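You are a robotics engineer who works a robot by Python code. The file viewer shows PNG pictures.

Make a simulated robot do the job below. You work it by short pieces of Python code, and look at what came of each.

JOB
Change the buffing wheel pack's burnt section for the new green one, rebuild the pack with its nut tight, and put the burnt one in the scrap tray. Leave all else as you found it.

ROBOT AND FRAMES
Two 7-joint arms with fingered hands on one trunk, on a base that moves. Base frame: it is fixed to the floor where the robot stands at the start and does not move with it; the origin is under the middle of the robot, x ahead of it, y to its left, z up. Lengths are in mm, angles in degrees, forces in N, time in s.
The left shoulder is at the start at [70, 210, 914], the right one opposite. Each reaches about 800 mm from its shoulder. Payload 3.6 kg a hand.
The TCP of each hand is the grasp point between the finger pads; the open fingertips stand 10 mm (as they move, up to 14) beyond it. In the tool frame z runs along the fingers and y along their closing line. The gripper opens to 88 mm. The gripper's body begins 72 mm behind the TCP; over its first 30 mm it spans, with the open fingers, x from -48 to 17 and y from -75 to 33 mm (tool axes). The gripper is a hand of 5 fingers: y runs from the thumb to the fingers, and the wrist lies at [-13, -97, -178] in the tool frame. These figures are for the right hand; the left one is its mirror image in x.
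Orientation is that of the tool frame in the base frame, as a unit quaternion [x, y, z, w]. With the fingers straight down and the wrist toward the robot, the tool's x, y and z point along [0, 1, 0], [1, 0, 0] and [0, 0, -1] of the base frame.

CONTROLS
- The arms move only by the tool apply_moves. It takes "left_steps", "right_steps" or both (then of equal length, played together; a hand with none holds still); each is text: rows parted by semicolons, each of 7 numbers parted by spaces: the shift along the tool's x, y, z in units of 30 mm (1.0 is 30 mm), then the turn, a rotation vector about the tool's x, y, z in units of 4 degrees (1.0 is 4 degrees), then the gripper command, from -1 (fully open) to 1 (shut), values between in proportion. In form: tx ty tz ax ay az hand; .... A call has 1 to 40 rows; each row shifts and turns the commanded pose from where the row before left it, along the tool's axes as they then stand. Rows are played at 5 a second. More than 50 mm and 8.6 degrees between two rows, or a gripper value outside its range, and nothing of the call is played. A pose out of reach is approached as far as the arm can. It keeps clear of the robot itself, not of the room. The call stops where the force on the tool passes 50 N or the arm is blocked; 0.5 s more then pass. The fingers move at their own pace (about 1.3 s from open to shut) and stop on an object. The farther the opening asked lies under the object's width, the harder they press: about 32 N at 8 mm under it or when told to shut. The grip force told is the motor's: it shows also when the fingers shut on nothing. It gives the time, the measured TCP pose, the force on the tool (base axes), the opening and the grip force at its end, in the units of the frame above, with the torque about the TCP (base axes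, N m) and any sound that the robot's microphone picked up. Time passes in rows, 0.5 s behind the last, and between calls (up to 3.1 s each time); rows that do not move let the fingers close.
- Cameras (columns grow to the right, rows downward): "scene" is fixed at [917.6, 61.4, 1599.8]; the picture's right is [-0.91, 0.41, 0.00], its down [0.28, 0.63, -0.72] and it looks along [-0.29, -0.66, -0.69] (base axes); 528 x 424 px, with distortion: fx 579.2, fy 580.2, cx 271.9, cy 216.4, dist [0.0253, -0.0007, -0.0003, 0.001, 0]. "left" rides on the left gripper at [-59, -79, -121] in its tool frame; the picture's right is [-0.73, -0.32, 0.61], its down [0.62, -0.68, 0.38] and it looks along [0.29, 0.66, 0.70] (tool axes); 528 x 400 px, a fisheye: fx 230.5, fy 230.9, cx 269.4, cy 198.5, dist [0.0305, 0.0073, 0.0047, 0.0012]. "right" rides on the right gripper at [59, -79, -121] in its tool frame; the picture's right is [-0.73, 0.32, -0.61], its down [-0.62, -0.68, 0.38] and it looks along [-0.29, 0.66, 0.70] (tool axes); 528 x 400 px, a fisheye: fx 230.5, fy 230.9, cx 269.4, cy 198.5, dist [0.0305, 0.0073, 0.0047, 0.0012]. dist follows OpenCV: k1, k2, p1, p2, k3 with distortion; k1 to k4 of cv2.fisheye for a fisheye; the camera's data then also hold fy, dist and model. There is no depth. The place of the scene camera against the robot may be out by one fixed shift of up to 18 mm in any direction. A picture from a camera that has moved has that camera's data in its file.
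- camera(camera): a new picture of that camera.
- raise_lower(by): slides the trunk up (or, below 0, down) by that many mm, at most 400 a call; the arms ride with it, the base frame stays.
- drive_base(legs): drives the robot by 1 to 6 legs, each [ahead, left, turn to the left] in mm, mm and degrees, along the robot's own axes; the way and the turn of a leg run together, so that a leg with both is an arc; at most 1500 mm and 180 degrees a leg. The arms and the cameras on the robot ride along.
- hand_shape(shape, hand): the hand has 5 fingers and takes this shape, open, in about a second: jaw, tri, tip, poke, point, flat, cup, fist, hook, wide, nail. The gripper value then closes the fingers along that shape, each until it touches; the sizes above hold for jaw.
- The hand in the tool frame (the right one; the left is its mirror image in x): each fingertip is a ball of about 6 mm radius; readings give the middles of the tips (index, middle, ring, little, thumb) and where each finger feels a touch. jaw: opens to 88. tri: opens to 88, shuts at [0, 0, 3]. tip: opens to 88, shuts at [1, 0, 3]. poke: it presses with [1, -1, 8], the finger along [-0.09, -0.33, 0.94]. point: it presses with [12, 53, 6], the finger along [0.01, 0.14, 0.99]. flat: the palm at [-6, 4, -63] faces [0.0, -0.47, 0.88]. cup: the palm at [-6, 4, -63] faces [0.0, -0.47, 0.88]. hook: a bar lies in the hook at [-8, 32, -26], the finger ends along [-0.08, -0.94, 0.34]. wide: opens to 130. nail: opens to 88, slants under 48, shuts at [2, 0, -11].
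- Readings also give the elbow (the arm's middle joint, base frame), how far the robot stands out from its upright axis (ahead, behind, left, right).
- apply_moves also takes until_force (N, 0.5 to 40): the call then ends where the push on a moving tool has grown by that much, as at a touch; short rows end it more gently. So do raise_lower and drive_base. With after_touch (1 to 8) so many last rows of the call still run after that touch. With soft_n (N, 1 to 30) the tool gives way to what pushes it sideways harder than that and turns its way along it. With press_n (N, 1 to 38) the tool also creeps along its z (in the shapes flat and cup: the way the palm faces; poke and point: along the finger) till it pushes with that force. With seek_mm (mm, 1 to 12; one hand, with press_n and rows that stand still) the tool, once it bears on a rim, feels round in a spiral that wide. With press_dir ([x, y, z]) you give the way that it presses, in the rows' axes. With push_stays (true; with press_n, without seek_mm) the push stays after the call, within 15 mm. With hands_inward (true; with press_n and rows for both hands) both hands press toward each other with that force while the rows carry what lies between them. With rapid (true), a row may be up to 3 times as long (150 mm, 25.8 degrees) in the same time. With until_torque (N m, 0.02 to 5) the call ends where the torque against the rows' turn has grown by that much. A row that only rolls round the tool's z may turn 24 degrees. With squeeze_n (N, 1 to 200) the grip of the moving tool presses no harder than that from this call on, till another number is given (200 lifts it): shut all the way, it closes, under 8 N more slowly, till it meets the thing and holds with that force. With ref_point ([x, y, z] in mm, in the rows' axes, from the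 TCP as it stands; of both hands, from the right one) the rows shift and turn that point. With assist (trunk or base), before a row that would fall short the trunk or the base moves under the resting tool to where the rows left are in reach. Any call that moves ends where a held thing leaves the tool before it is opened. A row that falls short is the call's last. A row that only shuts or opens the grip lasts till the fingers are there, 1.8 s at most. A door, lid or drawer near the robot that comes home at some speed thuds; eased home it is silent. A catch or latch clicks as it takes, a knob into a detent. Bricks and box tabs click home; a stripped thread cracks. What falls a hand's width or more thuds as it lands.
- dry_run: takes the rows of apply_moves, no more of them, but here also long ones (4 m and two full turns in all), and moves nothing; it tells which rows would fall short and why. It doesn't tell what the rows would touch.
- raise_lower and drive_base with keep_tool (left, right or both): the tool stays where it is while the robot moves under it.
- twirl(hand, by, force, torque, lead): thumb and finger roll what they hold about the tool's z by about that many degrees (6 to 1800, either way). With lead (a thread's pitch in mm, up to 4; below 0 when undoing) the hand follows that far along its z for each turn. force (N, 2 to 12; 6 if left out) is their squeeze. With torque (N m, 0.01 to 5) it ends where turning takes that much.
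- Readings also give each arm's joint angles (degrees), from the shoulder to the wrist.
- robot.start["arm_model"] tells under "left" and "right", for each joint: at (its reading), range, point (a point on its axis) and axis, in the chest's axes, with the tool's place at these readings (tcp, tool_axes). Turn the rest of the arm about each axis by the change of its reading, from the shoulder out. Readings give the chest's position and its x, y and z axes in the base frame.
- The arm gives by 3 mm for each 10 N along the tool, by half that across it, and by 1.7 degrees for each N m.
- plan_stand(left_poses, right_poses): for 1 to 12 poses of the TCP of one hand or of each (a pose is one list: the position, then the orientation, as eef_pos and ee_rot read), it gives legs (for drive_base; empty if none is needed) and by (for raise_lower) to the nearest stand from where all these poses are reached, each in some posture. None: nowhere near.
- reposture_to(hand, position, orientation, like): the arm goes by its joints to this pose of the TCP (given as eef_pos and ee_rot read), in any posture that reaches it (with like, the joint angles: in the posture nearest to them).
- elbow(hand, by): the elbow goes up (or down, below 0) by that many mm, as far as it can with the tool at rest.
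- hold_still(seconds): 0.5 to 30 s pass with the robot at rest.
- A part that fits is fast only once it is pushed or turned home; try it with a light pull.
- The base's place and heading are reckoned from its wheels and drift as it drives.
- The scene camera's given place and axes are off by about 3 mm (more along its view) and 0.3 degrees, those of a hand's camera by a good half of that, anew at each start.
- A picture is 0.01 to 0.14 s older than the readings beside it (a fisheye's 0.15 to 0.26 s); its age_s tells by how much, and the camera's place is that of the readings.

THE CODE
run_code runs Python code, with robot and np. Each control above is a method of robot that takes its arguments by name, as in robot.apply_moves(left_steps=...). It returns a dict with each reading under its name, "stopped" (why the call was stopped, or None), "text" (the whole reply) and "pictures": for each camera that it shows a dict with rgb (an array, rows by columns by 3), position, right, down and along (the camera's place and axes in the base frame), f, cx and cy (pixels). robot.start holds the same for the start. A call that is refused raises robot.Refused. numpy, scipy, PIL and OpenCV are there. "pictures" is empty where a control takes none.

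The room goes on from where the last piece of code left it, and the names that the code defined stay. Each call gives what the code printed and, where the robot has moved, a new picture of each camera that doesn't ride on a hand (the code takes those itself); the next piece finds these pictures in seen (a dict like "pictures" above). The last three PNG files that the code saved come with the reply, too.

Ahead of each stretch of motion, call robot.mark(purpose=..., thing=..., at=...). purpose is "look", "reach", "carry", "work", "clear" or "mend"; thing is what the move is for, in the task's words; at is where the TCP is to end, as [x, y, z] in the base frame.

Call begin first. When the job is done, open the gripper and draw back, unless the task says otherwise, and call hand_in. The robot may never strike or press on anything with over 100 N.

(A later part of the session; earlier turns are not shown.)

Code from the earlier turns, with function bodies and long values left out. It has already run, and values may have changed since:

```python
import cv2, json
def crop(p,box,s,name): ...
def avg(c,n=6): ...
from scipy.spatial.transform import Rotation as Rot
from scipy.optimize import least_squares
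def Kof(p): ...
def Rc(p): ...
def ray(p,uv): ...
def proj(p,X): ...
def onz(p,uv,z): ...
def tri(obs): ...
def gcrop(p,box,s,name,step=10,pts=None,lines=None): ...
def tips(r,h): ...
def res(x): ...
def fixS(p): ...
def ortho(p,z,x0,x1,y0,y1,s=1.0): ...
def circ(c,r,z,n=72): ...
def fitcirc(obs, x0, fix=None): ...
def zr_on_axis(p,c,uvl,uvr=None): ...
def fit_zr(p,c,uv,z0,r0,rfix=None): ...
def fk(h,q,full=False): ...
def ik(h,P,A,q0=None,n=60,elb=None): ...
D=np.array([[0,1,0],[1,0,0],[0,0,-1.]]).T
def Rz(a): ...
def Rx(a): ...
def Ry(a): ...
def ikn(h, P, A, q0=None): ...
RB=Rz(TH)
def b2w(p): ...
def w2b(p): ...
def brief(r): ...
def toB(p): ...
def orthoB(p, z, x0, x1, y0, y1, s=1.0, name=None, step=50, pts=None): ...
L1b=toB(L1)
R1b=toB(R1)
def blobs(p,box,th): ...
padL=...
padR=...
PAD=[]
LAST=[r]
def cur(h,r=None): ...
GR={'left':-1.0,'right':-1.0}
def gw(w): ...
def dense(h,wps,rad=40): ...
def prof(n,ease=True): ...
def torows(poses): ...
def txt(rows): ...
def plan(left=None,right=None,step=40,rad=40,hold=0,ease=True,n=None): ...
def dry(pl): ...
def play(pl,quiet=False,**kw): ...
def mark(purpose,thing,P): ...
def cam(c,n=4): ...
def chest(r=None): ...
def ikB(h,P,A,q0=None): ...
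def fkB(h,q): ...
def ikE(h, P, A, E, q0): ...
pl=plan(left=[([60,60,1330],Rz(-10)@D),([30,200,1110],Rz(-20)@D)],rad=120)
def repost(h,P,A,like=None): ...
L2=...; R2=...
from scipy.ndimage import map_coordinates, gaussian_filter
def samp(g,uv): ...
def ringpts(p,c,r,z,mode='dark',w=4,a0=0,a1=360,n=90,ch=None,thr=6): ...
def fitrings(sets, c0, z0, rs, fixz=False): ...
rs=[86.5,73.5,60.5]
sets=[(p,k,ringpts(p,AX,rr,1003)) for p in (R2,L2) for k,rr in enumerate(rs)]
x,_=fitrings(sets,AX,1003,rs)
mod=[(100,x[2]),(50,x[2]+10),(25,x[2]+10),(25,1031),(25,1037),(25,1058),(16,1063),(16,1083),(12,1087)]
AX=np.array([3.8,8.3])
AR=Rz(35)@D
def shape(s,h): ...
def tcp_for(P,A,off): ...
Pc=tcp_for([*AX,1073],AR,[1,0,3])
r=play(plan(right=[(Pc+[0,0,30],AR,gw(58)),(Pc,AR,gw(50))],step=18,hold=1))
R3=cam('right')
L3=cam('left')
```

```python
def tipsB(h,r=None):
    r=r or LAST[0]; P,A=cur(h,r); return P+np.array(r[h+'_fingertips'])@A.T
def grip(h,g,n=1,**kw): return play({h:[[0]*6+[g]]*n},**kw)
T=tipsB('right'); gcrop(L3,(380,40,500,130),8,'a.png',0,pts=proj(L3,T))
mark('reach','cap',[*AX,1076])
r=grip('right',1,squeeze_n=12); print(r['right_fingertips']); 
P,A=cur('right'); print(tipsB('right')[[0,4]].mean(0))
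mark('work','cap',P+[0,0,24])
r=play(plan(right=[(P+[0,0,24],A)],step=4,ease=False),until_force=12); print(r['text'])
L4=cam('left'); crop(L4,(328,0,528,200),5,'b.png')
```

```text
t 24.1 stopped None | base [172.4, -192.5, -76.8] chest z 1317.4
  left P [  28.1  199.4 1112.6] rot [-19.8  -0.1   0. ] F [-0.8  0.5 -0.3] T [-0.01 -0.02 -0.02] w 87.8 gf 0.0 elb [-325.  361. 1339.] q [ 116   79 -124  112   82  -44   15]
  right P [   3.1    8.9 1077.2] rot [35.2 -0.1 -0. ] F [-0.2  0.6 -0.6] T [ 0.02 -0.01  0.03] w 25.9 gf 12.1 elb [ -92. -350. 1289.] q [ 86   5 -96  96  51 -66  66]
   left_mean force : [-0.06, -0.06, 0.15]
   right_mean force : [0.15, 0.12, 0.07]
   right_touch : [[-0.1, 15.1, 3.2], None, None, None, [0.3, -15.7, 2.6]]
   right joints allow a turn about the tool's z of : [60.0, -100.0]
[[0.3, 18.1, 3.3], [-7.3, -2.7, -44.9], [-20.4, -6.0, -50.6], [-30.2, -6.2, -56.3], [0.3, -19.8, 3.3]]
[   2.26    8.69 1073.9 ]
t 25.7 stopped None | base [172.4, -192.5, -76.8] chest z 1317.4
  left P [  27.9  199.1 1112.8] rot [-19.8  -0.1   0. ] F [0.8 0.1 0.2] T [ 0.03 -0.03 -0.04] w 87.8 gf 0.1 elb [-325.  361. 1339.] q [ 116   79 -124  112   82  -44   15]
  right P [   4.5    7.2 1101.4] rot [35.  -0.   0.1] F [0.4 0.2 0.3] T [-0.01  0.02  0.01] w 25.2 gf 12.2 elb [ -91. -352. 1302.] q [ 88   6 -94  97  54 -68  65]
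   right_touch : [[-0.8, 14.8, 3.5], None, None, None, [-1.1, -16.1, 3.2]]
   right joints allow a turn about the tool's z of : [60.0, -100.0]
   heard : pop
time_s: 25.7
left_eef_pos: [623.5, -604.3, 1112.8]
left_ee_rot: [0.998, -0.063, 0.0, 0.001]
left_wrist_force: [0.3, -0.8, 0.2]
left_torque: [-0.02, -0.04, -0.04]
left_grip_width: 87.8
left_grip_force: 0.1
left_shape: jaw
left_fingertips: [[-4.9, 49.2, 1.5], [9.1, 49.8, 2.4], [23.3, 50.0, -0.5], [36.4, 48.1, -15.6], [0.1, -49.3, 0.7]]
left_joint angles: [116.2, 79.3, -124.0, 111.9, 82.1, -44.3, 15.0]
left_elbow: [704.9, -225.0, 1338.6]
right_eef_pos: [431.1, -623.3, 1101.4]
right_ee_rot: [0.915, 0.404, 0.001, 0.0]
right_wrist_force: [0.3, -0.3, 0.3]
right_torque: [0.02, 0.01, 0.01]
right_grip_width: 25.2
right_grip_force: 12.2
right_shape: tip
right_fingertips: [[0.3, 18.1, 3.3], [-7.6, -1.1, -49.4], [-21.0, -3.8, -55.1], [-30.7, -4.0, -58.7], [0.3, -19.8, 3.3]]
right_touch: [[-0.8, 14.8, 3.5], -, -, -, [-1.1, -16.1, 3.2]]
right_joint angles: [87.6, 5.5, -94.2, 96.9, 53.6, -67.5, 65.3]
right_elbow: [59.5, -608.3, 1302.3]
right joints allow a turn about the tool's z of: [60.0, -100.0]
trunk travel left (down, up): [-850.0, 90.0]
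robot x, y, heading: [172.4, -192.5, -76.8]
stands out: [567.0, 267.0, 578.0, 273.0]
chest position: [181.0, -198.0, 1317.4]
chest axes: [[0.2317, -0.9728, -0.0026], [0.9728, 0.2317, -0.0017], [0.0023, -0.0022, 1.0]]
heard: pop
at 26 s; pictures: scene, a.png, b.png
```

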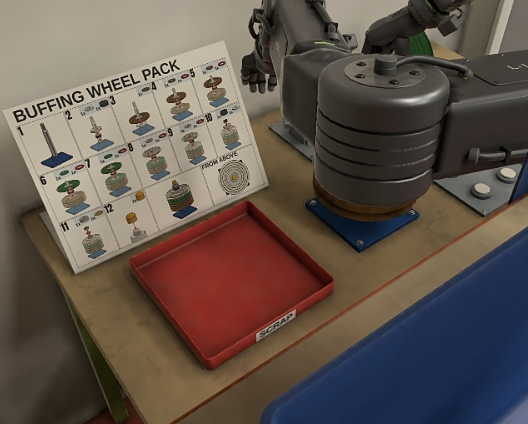

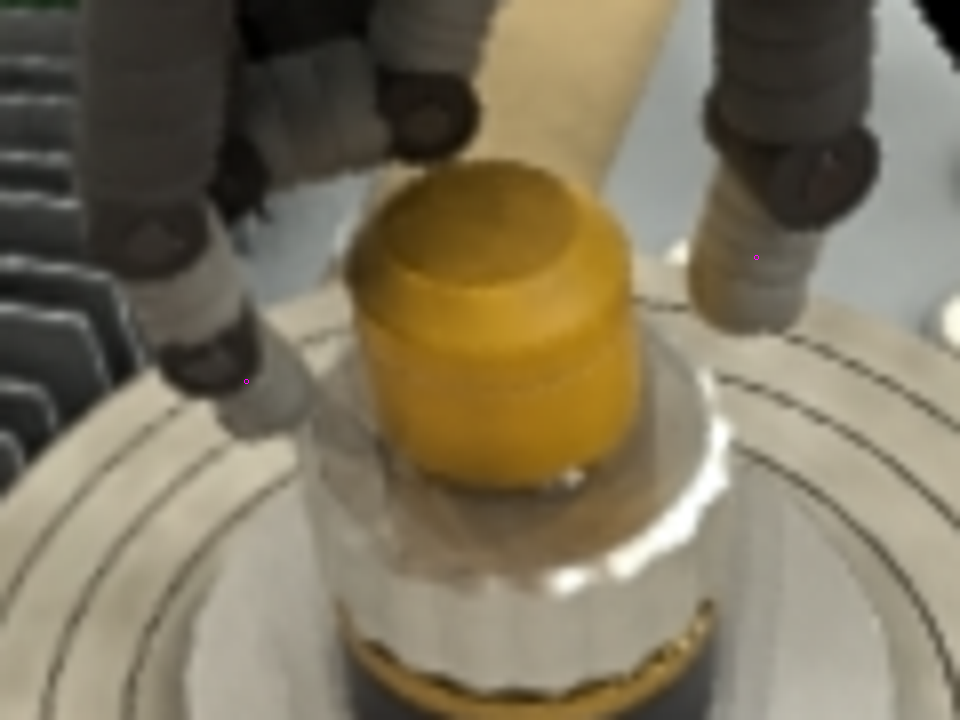

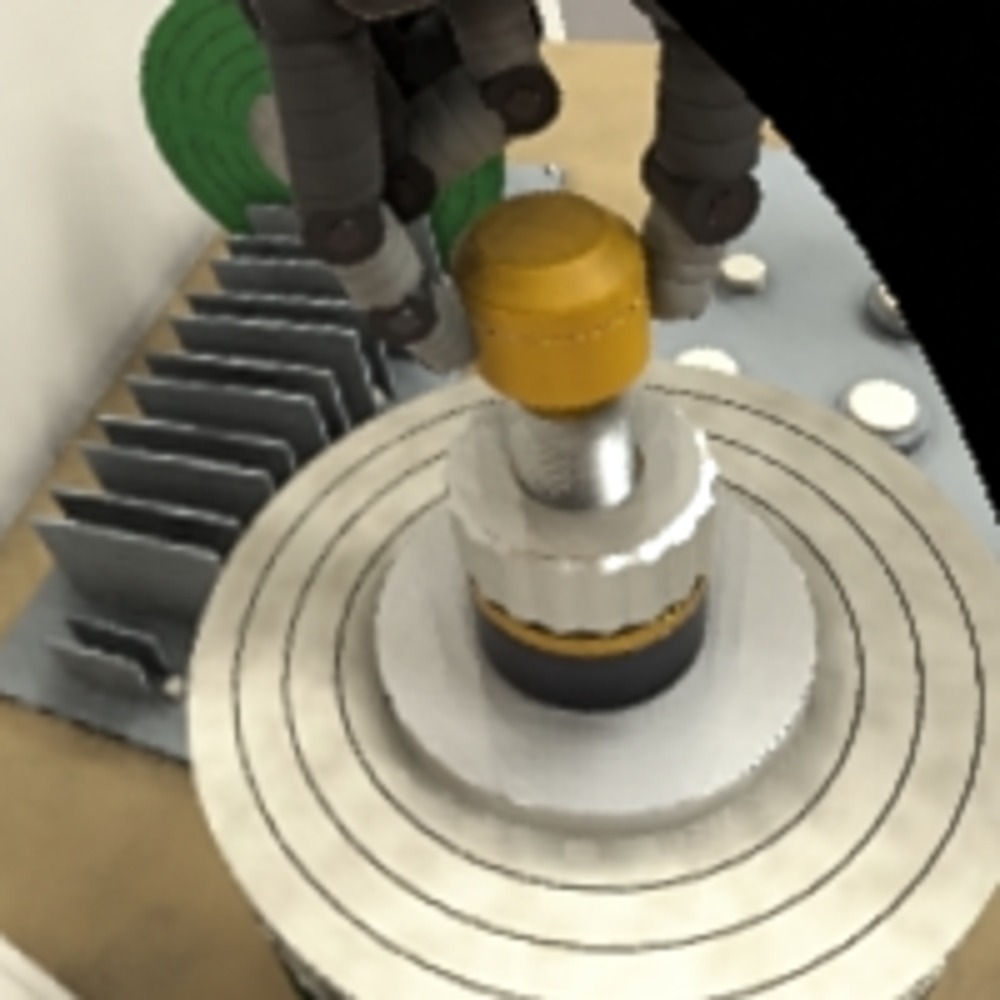

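```python
PAD=np.array(PAD); 
for i,uv in [(8,None),(4,None),(9,None)]:
    print(i,PAD[i],proj(R2,[*PAD[i][:2],824.5]),proj(R3,[*PAD[i][:2],824.5]))
print([(c,onz(R2,c,824.5)) for c,a in blobs(R2,(170,355,280,400),200)])
CAPP=np.array([-100.5,-463.])
mark('carry','cap',[*CAPP,839])
A10=Rz(10)@D
pl=plan(right=[([-5,-20,1112],Rz(33)@D),([-50,-260,1060],Rz(20)@D),([*CAPP,940],A10),([*CAPP,872],A10)],rad=80)
r0=robot.dry_run(right_steps=txt(pl['right'])); print(r0['text'][:200])
if 'every row' in r0['text']:
    r=play(pl)
    R5=cam('right'); L5=cam('left'); crop(R5,(0,0,528,400),2.2,'a.png'); gcrop(L5,(400,50,490,150),10,'b.png',10)
```

```text
8 [  65.8 -218.1  819. ] [235.58 370.45] [255.39 375.47]
4 [ -16.8 -219.3  824.8] [202.69 394.14] [220.   403.55]
9 [  66.5 -299.9  823.1] [253.12 399.02] [273.94 405.86]
[(array([232.54, 370.89]), array([  59.64, -214.8 ,  824.5 ])), (array([199.99, 394.12]), array([ -21.18, -216.1 ,  824.5 ])), (array([250.67, 396.72]), array([  64.57, -291.2 ,  824.5 ]))]
every row is in reach
right fingertips at the last pose, as now bent (base frame): [[-45.0, -638.0, 870.0], [-59.0, -623.0, 923.0], [-72.0, -626.0, 928.0], [-81.0, -630.0, 932.0], [-59.0, -603.0, 870.
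t 29.9 stopped None | base [172.4, -192.5, -76.8] chest z 1315.9
  left P [  26.3  198.4 1114. ] rot [-19.8  -0.1   0.1] F [-0.6  0.6  0.4] T [0.   0.01 0.02] w 87.8 gf 0.1 elb [-325.  361. 1339.] q [ 118   79 -126  112   83  -44   15]
  right P [-103.1 -464.9  873.1] rot [ 9.8  0.1 -0.1] F [ 0.   0.6 -0.1] T [0.02 0.03 0.01] w 24.9 gf 11.6 elb [-326. -650. 1260.] q [  61   79 -117  118   -5  -33   92]
   right_touch : [[0.6, 14.8, 3.3], None, None, None, [-0.6, -15.9, 2.7]]
   right joints allow a turn about the tool's z of : [90.0, -30.0]
at 30 s; pictures: scene, a.png, b.png
```

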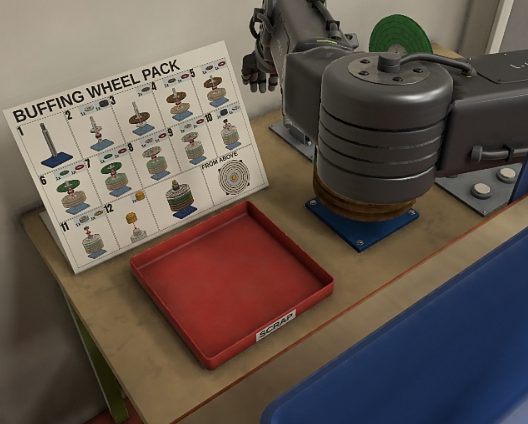

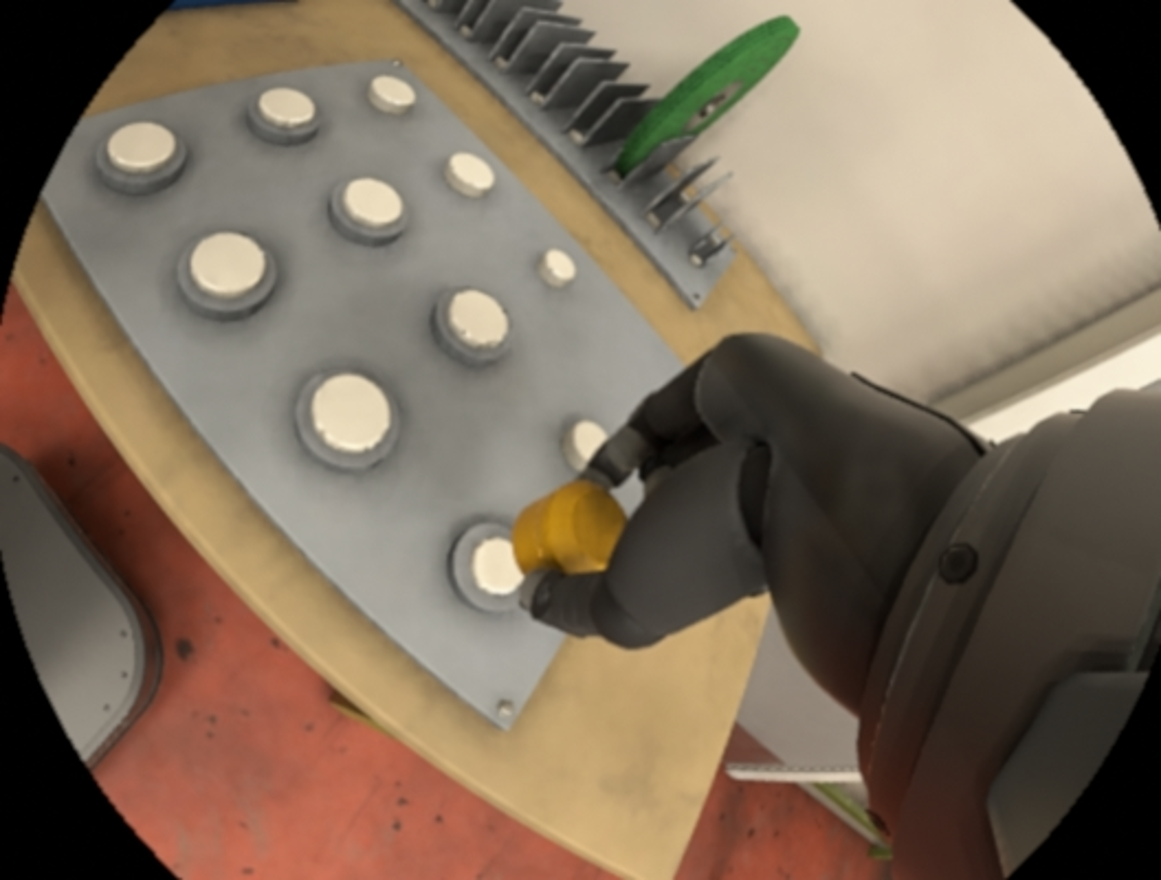

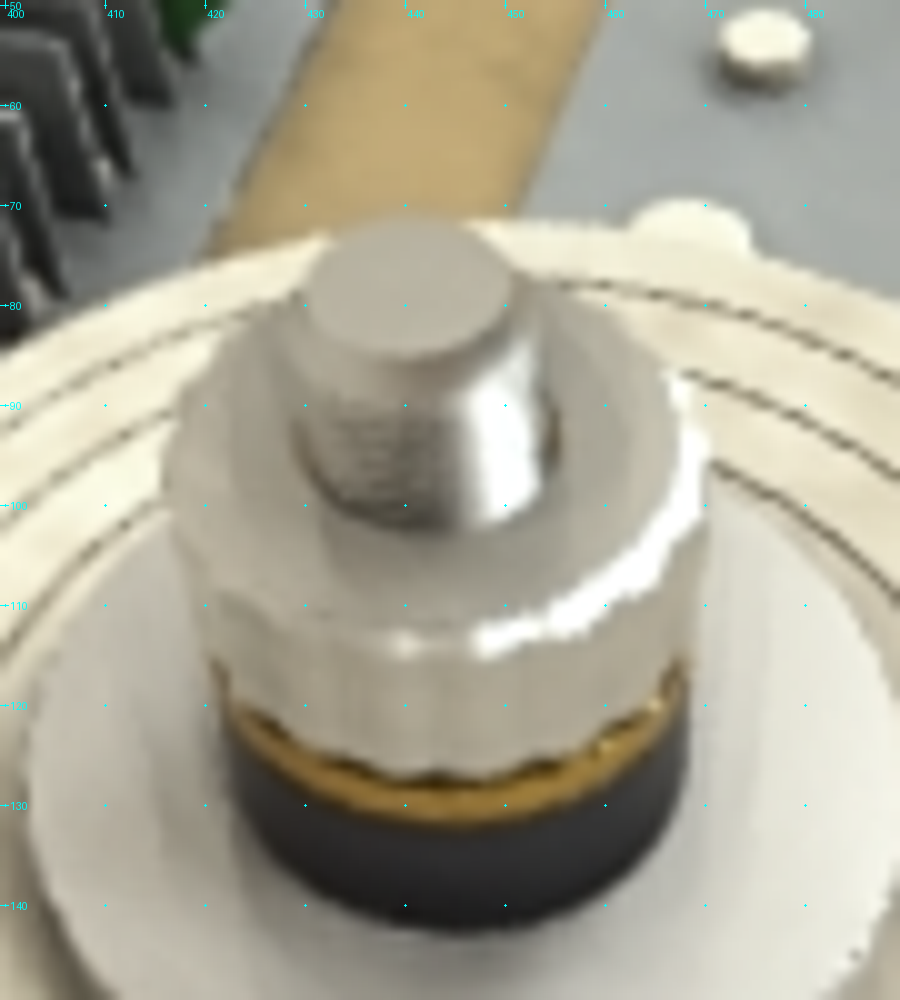

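```python
bl=blobs(R5,(20,20,280,290),185); 
g=R5['rgb'][...,0].astype(float)
n,lab,stt,cen=cv2.connectedComponentsWithStats((g>200).astype(np.uint8))
cs=[(cen[i],stt[i,4]) for i in range(1,n) if 100<stt[i,4]<1500 and cen[i][0]<280]
for c,a in cs:
    X=onz(R5,c,824.5); i=np.linalg.norm(PAD[:,:2]-X[:2],axis=1).argmin()
    print(i,c,a,X,tri([(R5,c),(R1b,padR[i]),(L1b,padL[i])]))
print('corner screw',tri([(R5,(229.3,322.3)),(R1b,(113,289.7))]),tri([(R5,(180.3,28.3)),(L1b,(383.5,288.5))]))
orthoB(R5,824.5,-170,130,-530,-160,3,'a.png'); orthoB(R5,808,-170,130,-530,-160,3,'b.png')
```

```text
8 [178.59  40.92] 159 [  51.73 -227.91  824.5 ] (array([  66.3, -217. ,  814.9]), [[0.5, -0.0], [0.4, 0.2], [-0.3, 0.6]])
4 [130.16  47.88] 265 [ -25.23 -225.86  824.5 ] (array([ -16.7, -217.4,  817.3]), [[0.9, -0.3], [0.4, 0.5], [-0.5, 0.6]])
0 [63.78 65.93] 414 [-106.09 -227.04  824.5 ] (array([-100.6, -218.3,  817. ]), [[1.6, -0.6], [0.3, 0.6], [-0.5, 0.7]])
9 [214.26  77.2 ] 214 [  52.45 -306.05  824.5 ] (array([  67.8, -298.9,  814.7]), [[0.4, -0.4], [0.6, 0.4], [-0.5, 0.7]])
5 [169.29  90.97] 371 [ -24.49 -305.15  824.5 ] (array([ -15.7, -299.8,  817. ]), [[0.8, -0.5], [0.5, 0.5], [-0.5, 0.7]])
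1 [103.01 119.41] 657 [-105.48 -306.23  824.5 ] (array([ -99.6, -300. ,  815.8]), [[1.2, -0.9], [0.4, 0.6], [-0.5, 0.6]])
10 [254.45 119.99] 120 [  53.48 -384.54  824.5 ] (array([  68. , -381.3,  815.2]), [[-0.2, -1.0], [0.7, 0.5], [-0.3, 0.5]])
6 [217.35 143.86] 426 [ -23.82 -384.52  824.5 ] (array([ -15.1, -382.1,  817. ]), [[0.2, -1.0], [0.7, 0.6], [-0.4, 0.6]])
2 [159.02 187.31] 896 [-105.05 -385.73  824.5 ] (array([ -98.8, -382.8,  815. ]), [[0.4, -1.8], [0.5, 0.8], [-0.5, 0.5]])
7 [267.25 198.91] 152 [ -23.45 -461.54  824.5 ] (array([ -14.9, -463.9,  817.1]), [[0.9, -0.3], [0.6, 0.4], [-0.5, 0.9]])
3 [225.53 257.39] 418 [-105.05 -464.56  824.5 ] (array([ -98.7, -465.4,  815.8]), [[0.1, -2.6], [0.6, 0.8], [-0.2, 0.6]])
3 [150.04 303.09] 224 [-173.03 -442.37  824.5 ] (array([-121.1, -465.4,  745.2]), [[35.0, -22.4], [-3.5, 8.8], [-2.5, 7.9]])
corner screw (array([-138.8, -502.2,  814.1]), [[0.9, -4.8], [-0.2, 1.4]]) (array([ 104.1, -178.1,  808. ]), [[0.3, 0.1], [-0.1, 0.2]])
at 30 s; pictures: a.png, b.png
```

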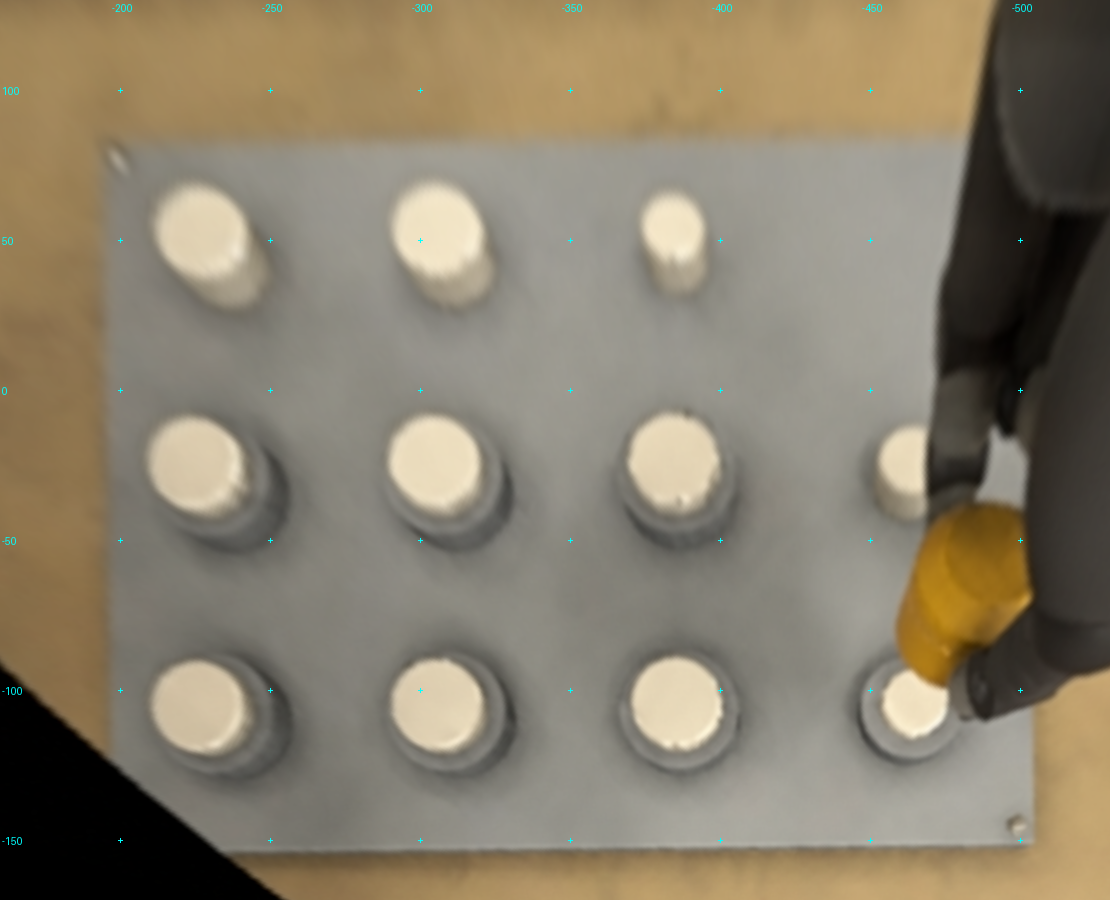

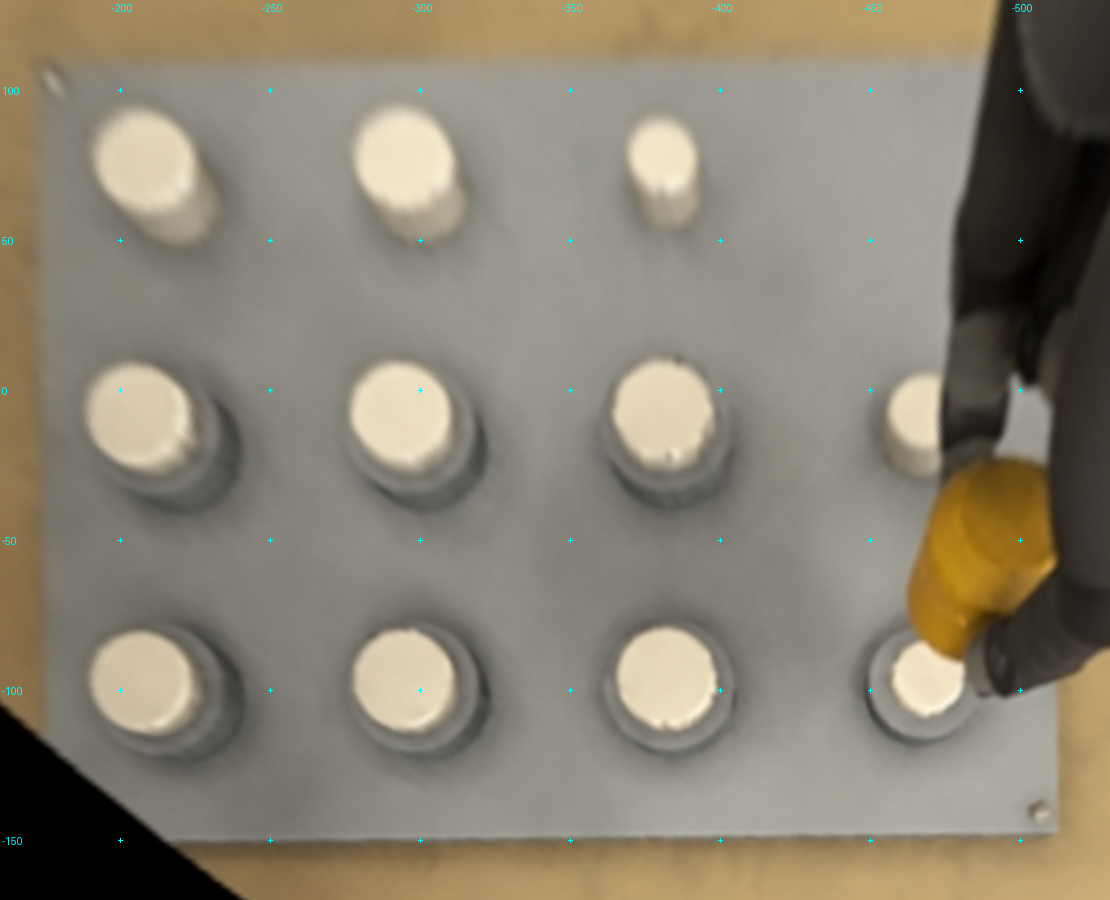

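```python
CAPP=np.array([-60,-425.])
def ok(pl):
    r0=robot.dry_run(**{h+'_steps':txt(v) for h,v in pl.items()}); g='every row' in r0['text']
    if not g: print('DRY:',r0['text'].split('\n')[0])
    return g
def down(h,dz,f=3,step=3,**kw):
    P,A=cur(h); return play(plan(**{h:[(P+[0,0,-dz],A)]},step=step,ease=False),until_force=f,**kw)
mark('carry','cap',[*CAPP,821])
r=play(plan(right=[([*CAPP,852],A10),([*CAPP,831],A10)],step=20),quiet=True)
r=down('right',18)
```

```text
t 34.2 stopped stopped in row 6 (right hand): the force on the tool changed by as much as was asked; the commanded pose now lies on the row's line, as far along as the tool got | base [172.4, -192.5, -76.8] chest z 1311.7
  left P [  26.6  198.7 1113.6] rot [-19.8   0.    0.1] F [ 0.3 -0.5 -0.5] T [ 0.01 -0.04 -0.02] w 87.8 gf 0.1 elb [-323.  359. 1337.] q [ 118   79 -125  112   83  -45   14]
  right P [ -58.6 -424.9  819.7] rot [10.4  0.2 -0.1] F [0.3 0.  1. ] T [-0.01 -0.01  0.02] w 25.5 gf 11.8 elb [-260. -615. 1214.] q [  58   63 -116  106   -5  -35   98]
   right_touch : [[0.0, 15.4, 3.2], None, None, None, [-0.9, -16.4, 3.1]]
   right joints allow a turn about the tool's z of : [60.0, -310.0]
   stopped in row 6 (right hand) : the force on the tool changed by as much as was asked; the commanded pose now lies on the row's line, as far along as the tool got
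at 34 s; pictures: scene
```

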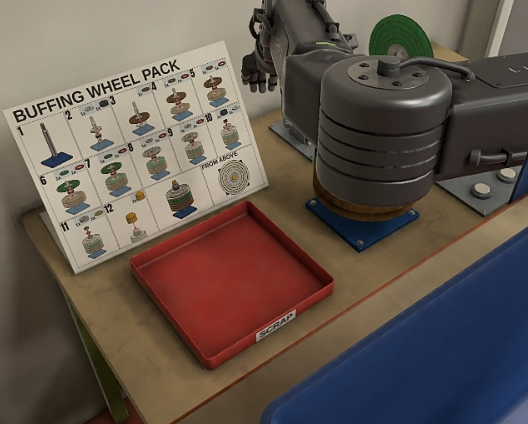

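```python
CAP_POSE=cur('right'); 
P3=np.array([3.1,8.4,1077.3]); A3=Rz(35.2)@D
def toolpt(p,uv,P,A,xt):
    d=A.T@ray(p,uv); o=A.T@(p['position']-P); return o+d*(xt-o[0])/d[0]
t3=np.array([[0.2, 30.2, 3.0], [-7.5, -3.3, -39.0], [-21.1, -6.5, -46.2], [-30.4, -6.8, -52.0], [-0.2, -31.2, 2.8]])
gcrop(L3,(370,0,500,110),9,'a.png',10,pts=proj(L3,P3+t3@A3.T))
for n_,uv,xt in [('dip',(433,54),-4),('dip bottom',(433,60),-8),('tip',(435,35),-8),('pip',(409,62),-8),('idx tip',(412.5,88),0),('thumb tip',(474.5,73),0),('palm low',(412,31),15)]:
    print(n_,toolpt(L3,uv,P3,A3,xt))
```

```text
dip [ -4.     3.07 -22.9 ]
dip bottom [ -8.     3.33 -13.83]
tip [ -8.    -2.6  -37.57]
pip [ -8.    24.71 -18.52]
idx tip [-0.   28.38  4.82]
thumb tip [  0.   -31.5    4.31]
palm low [ 15.    17.68 -60.38]
at 34 s; pictures: a.png
```

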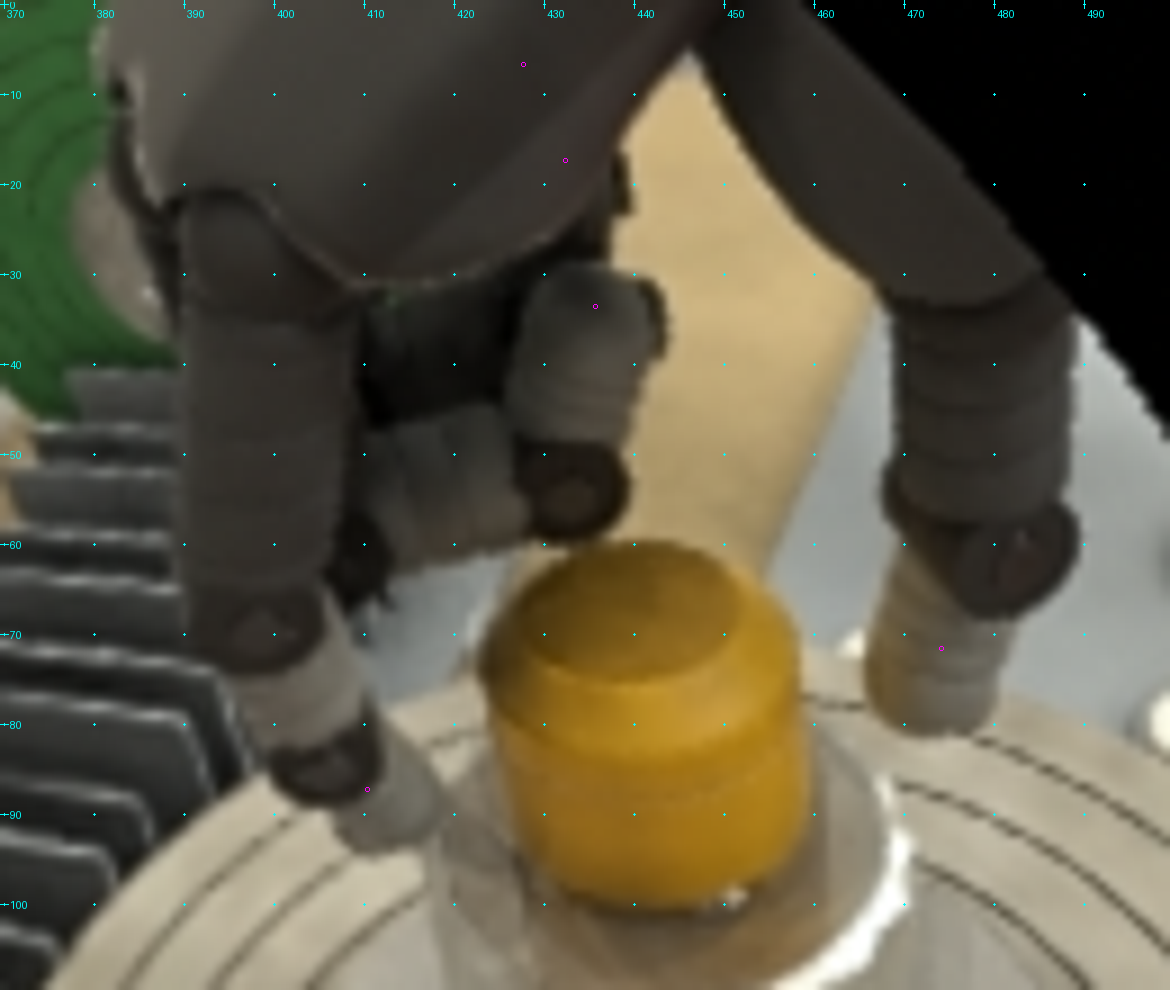

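```python
def zon(p,uv,c):
    d=ray(p,uv); o=p['position']; t=((np.array(c)-o[:2])@d[:2])/(d[:2]@d[:2]); return (o+t*d).round(1)
print('arbor top',zon(L5,(440.3,78),AX))
P,A=cur('right')
mark('clear','cap',P+[0,0,60])
r=grip('right',gw(52),quiet=True)
A0=Rz(5)@D
pl=plan(right=[(P+[0,0,70],A),([-45,-300,1060],A10),([-10,-110,1112],A0),([*AX,1108],A0)],rad=70)
if ok(pl):
    mark('reach','nut',[*AX,1050])
    r=play(pl); shape('tri','right')
    R6=cam('right'); L6=cam('left'); crop(R6,(0,0,528,400),2.2,'a.png'); gcrop(L6,(328,0,528,200),5,'b.png',0)
```

```text
arbor top [   3.8    8.3 1079.1]
t 40.7 stopped None | base [172.4, -192.5, -76.8] chest z 1313.4
  left P [  26.3  200.6 1112.2] rot [-19.8  -0.1   0. ] F [-0.2  0.1 -0.1] T [-0.02  0.   -0.02] w 87.8 gf 0.1 elb [-329.  363. 1337.] q [ 118   79 -125  112   83  -45   15]
  right P [   3.9    9.  1108.5] rot [ 4.6 -0.1 -0.1] F [-0.6 -0.6 -0.3] T [-0.01  0.02  0.01] w 52.7 gf 0.0 elb [-101. -294. 1368.] q [ 102   -5 -106   92   63  -76  101]
   right joints allow a turn about the tool's z of : [30.0, -130.0]
[[6.9, 50.2, 2.1], [-6.8, 47.4, 3.0], [-21.6, -6.5, -46.4], [-30.4, -7.2, -52.2], [-0.1, -49.2, 0.9]] 86.4
at 42 s; pictures: scene, a.png, b.png
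```

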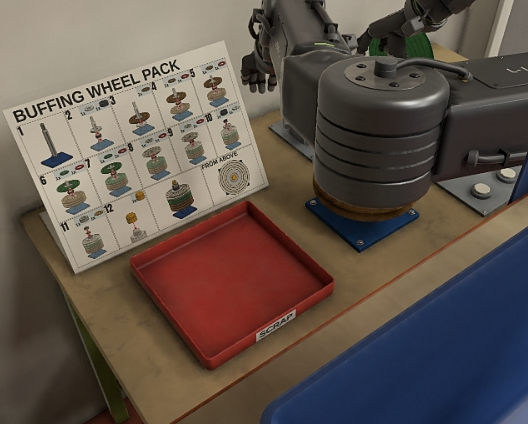

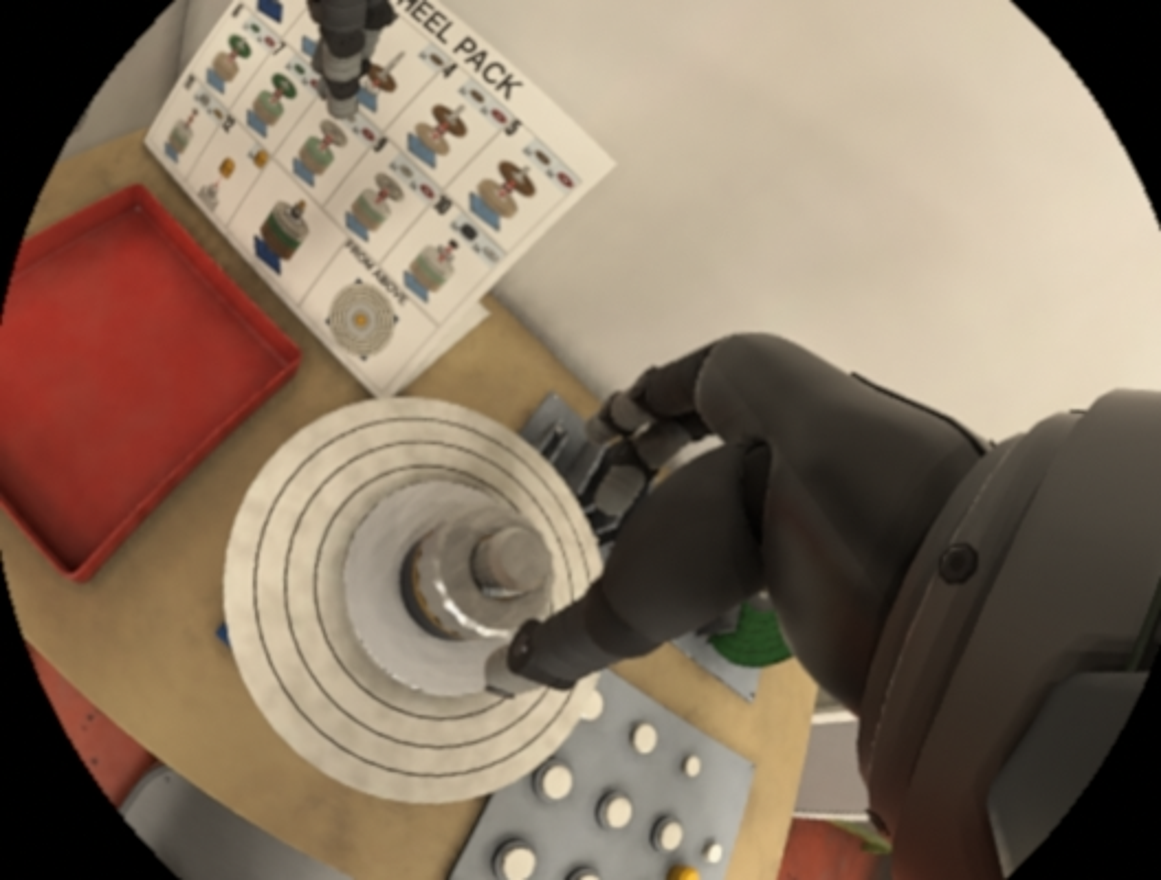

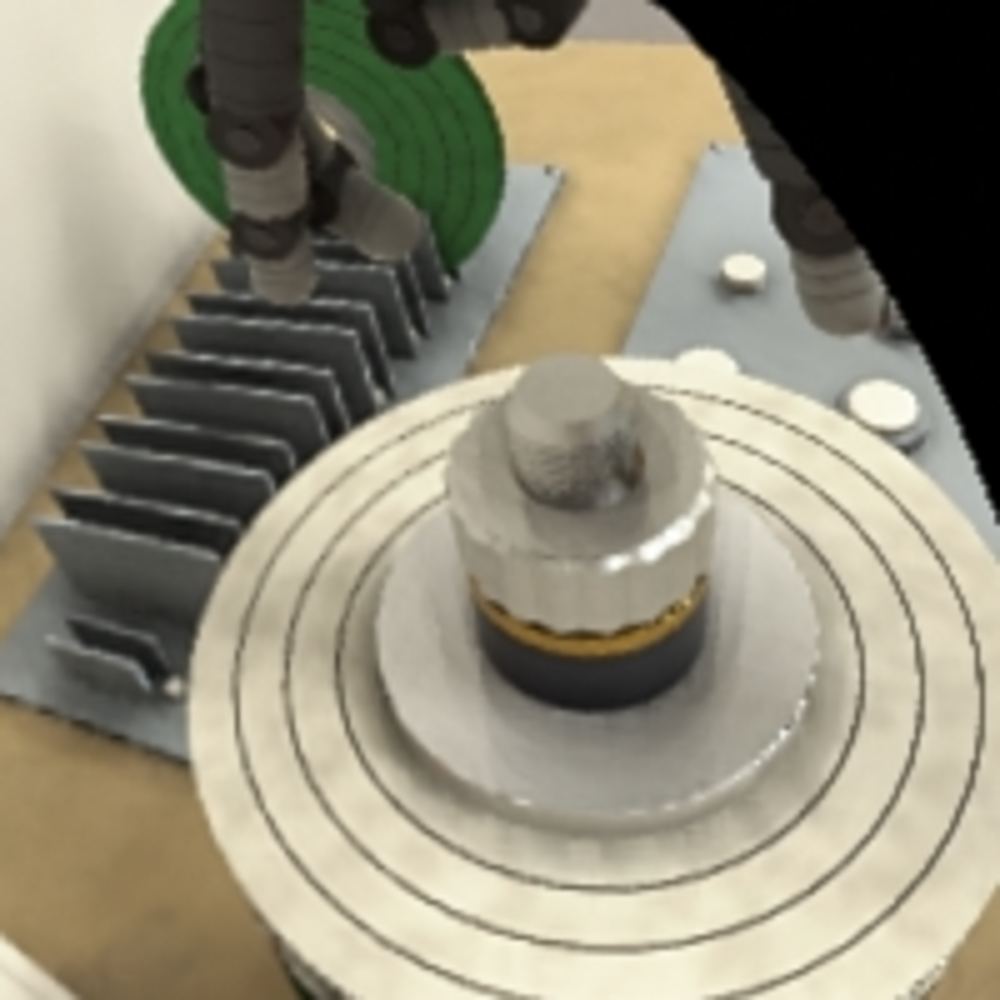

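```python
def br(r,h='right'):
    A=RB.T@Rot.from_quat(r[h+'_ee_rot']).as_matrix()
    print('t',r['time_s'],h,'P',w2b(r[h+'_eef_pos']).round(1),'rot',Rot.from_matrix(A@D.T).as_euler('ZYX',degrees=True).round(1),'F',(np.array(r.get(h+'_mean force',r[h+'_wrist_force']))@RB).round(1),'T',(np.array(r[h+'_torque'])@RB).round(2),'w',r[h+'_grip_width'],'gf',r[h+'_grip_force'],'q',np.round(r[h+'_joint angles']).astype(int),'elb',w2b(r[h+'_elbow']).round(),'touch',r.get(h+'_touch'),'heard',r.get('heard'),'stop',r['stopped'])
mark('reach','nut',[*AX,1050])
r=play(plan(right=[([*AX,1075],A0,gw(72)),([*AX,1050],A0,gw(68))],step=18),quiet=True); br(r)
r=grip('right',1,squeeze_n=200,quiet=True); br(r); print(r['right_fingertips'])
mark('work','nut',[*AX,1050])
r=play({'right':[[0,0,0,0,0,-0.75,1]]*8},until_torque=1.2,quiet=True); br(r)
L7=cam('left'); gcrop(L7,(380,0,510,150),7,'b.png',0)
```

```text
t 43.2 right P [   4.1    8.9 1051.5] rot [ 5.2 -0.1  0.2] F [0.4 0.8 0.2] T [-0.01  0.    0.01] w 70.4 gf 0.0 q [  87   -4 -103   91   49  -80   99] elb [ -95. -302. 1294.] touch None heard None stop None
t 44.8 right P [   3.8    9.  1051.4] rot [ 5.2 -0.1  0.2] F [0.1 0.1 0. ] T [-0.01  0.01  0.01] w 45.7 gf 31.7 q [  87   -4 -103   91   49  -80   99] elb [ -95. -302. 1294.] touch [[6.0, 26.0, 2.7], [-7.4, 28.2, 2.9], None, None, [-0.2, -25.8, 3.3]] heard None stop None
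[[6.2, 29.5, 3.1], [-6.8, 30.1, 3.2], [-22.1, -5.8, -47.5], [-31.1, -5.9, -52.5], [0.4, -29.3, 3.0]]
t 47.0 right P [   1.8   10.8 1050.2] rot [29.  -0.1  0.2] F [-2.8  1.6  0.4] T [ 0.07  0.02 -0.04] w 35.4 gf 31.8 q [  88    2 -103   95   50  -64   78] elb [ -88. -337. 1299.] touch [[7.0, 23.9, 3.2], [-5.9, 27.6, 2.9], None, None, [-5.1, -27.5, 1.2]] heard None stop None
at 47 s; pictures: scene, b.png
```

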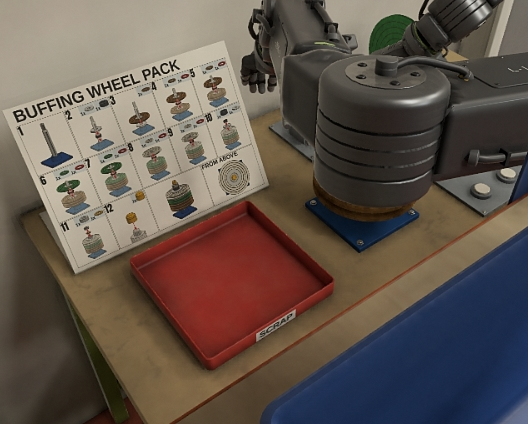

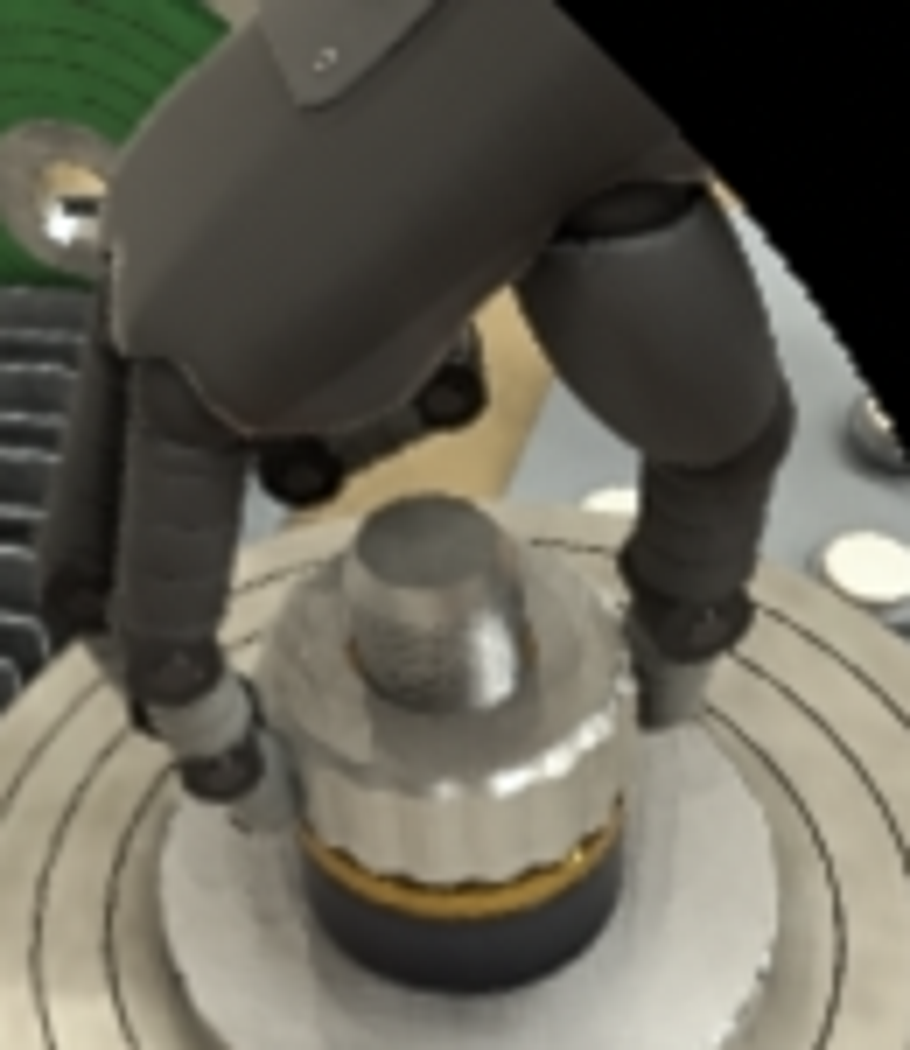

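```python
print(r['right_fingertips'])
pl={'right':[[0,0,-0.07/30,0,0,-3,1]]*8}
if ok(pl):
    r=play(pl,until_torque=0.3,squeeze_n=12,quiet=True); br(r); print(r['right_fingertips'])
    L8=cam('left'); gcrop(L8,(380,0,510,150),7,'b.png',0); R8=cam('right'); crop(R8,(100,100,400,400),3,'a.png')
```

```text
[[8.5, 27.4, 2.9], [-6.5, 29.3, 2.4], [-21.5, -4.7, -55.4], [-31.3, -4.1, -59.8], [-5.3, -30.5, 2.2]]
t 49.1 right P [   2.2    8.2 1051.2] rot [125.1  -0.3  -0.5] F [-1.8 -3.6 -0.1] T [-0.02  0.01 -0.05] w 45.3 gf 12.5 q [ 79  -2 -88  58 114 -70 -71] elb [ -96. -309. 1256.] touch [[6.2, 25.0, 3.4], [-5.9, 25.5, 3.7], None, None, [0.7, -27.9, 4.3]] heard None stop None
[[8.1, 28.3, 3.2], [-6.5, 29.3, 2.4], [-21.6, -4.3, -55.0], [-31.3, -4.1, -59.8], [0.3, -31.5, 3.6]]
at 49 s; pictures: scene, b.png, a.png
```

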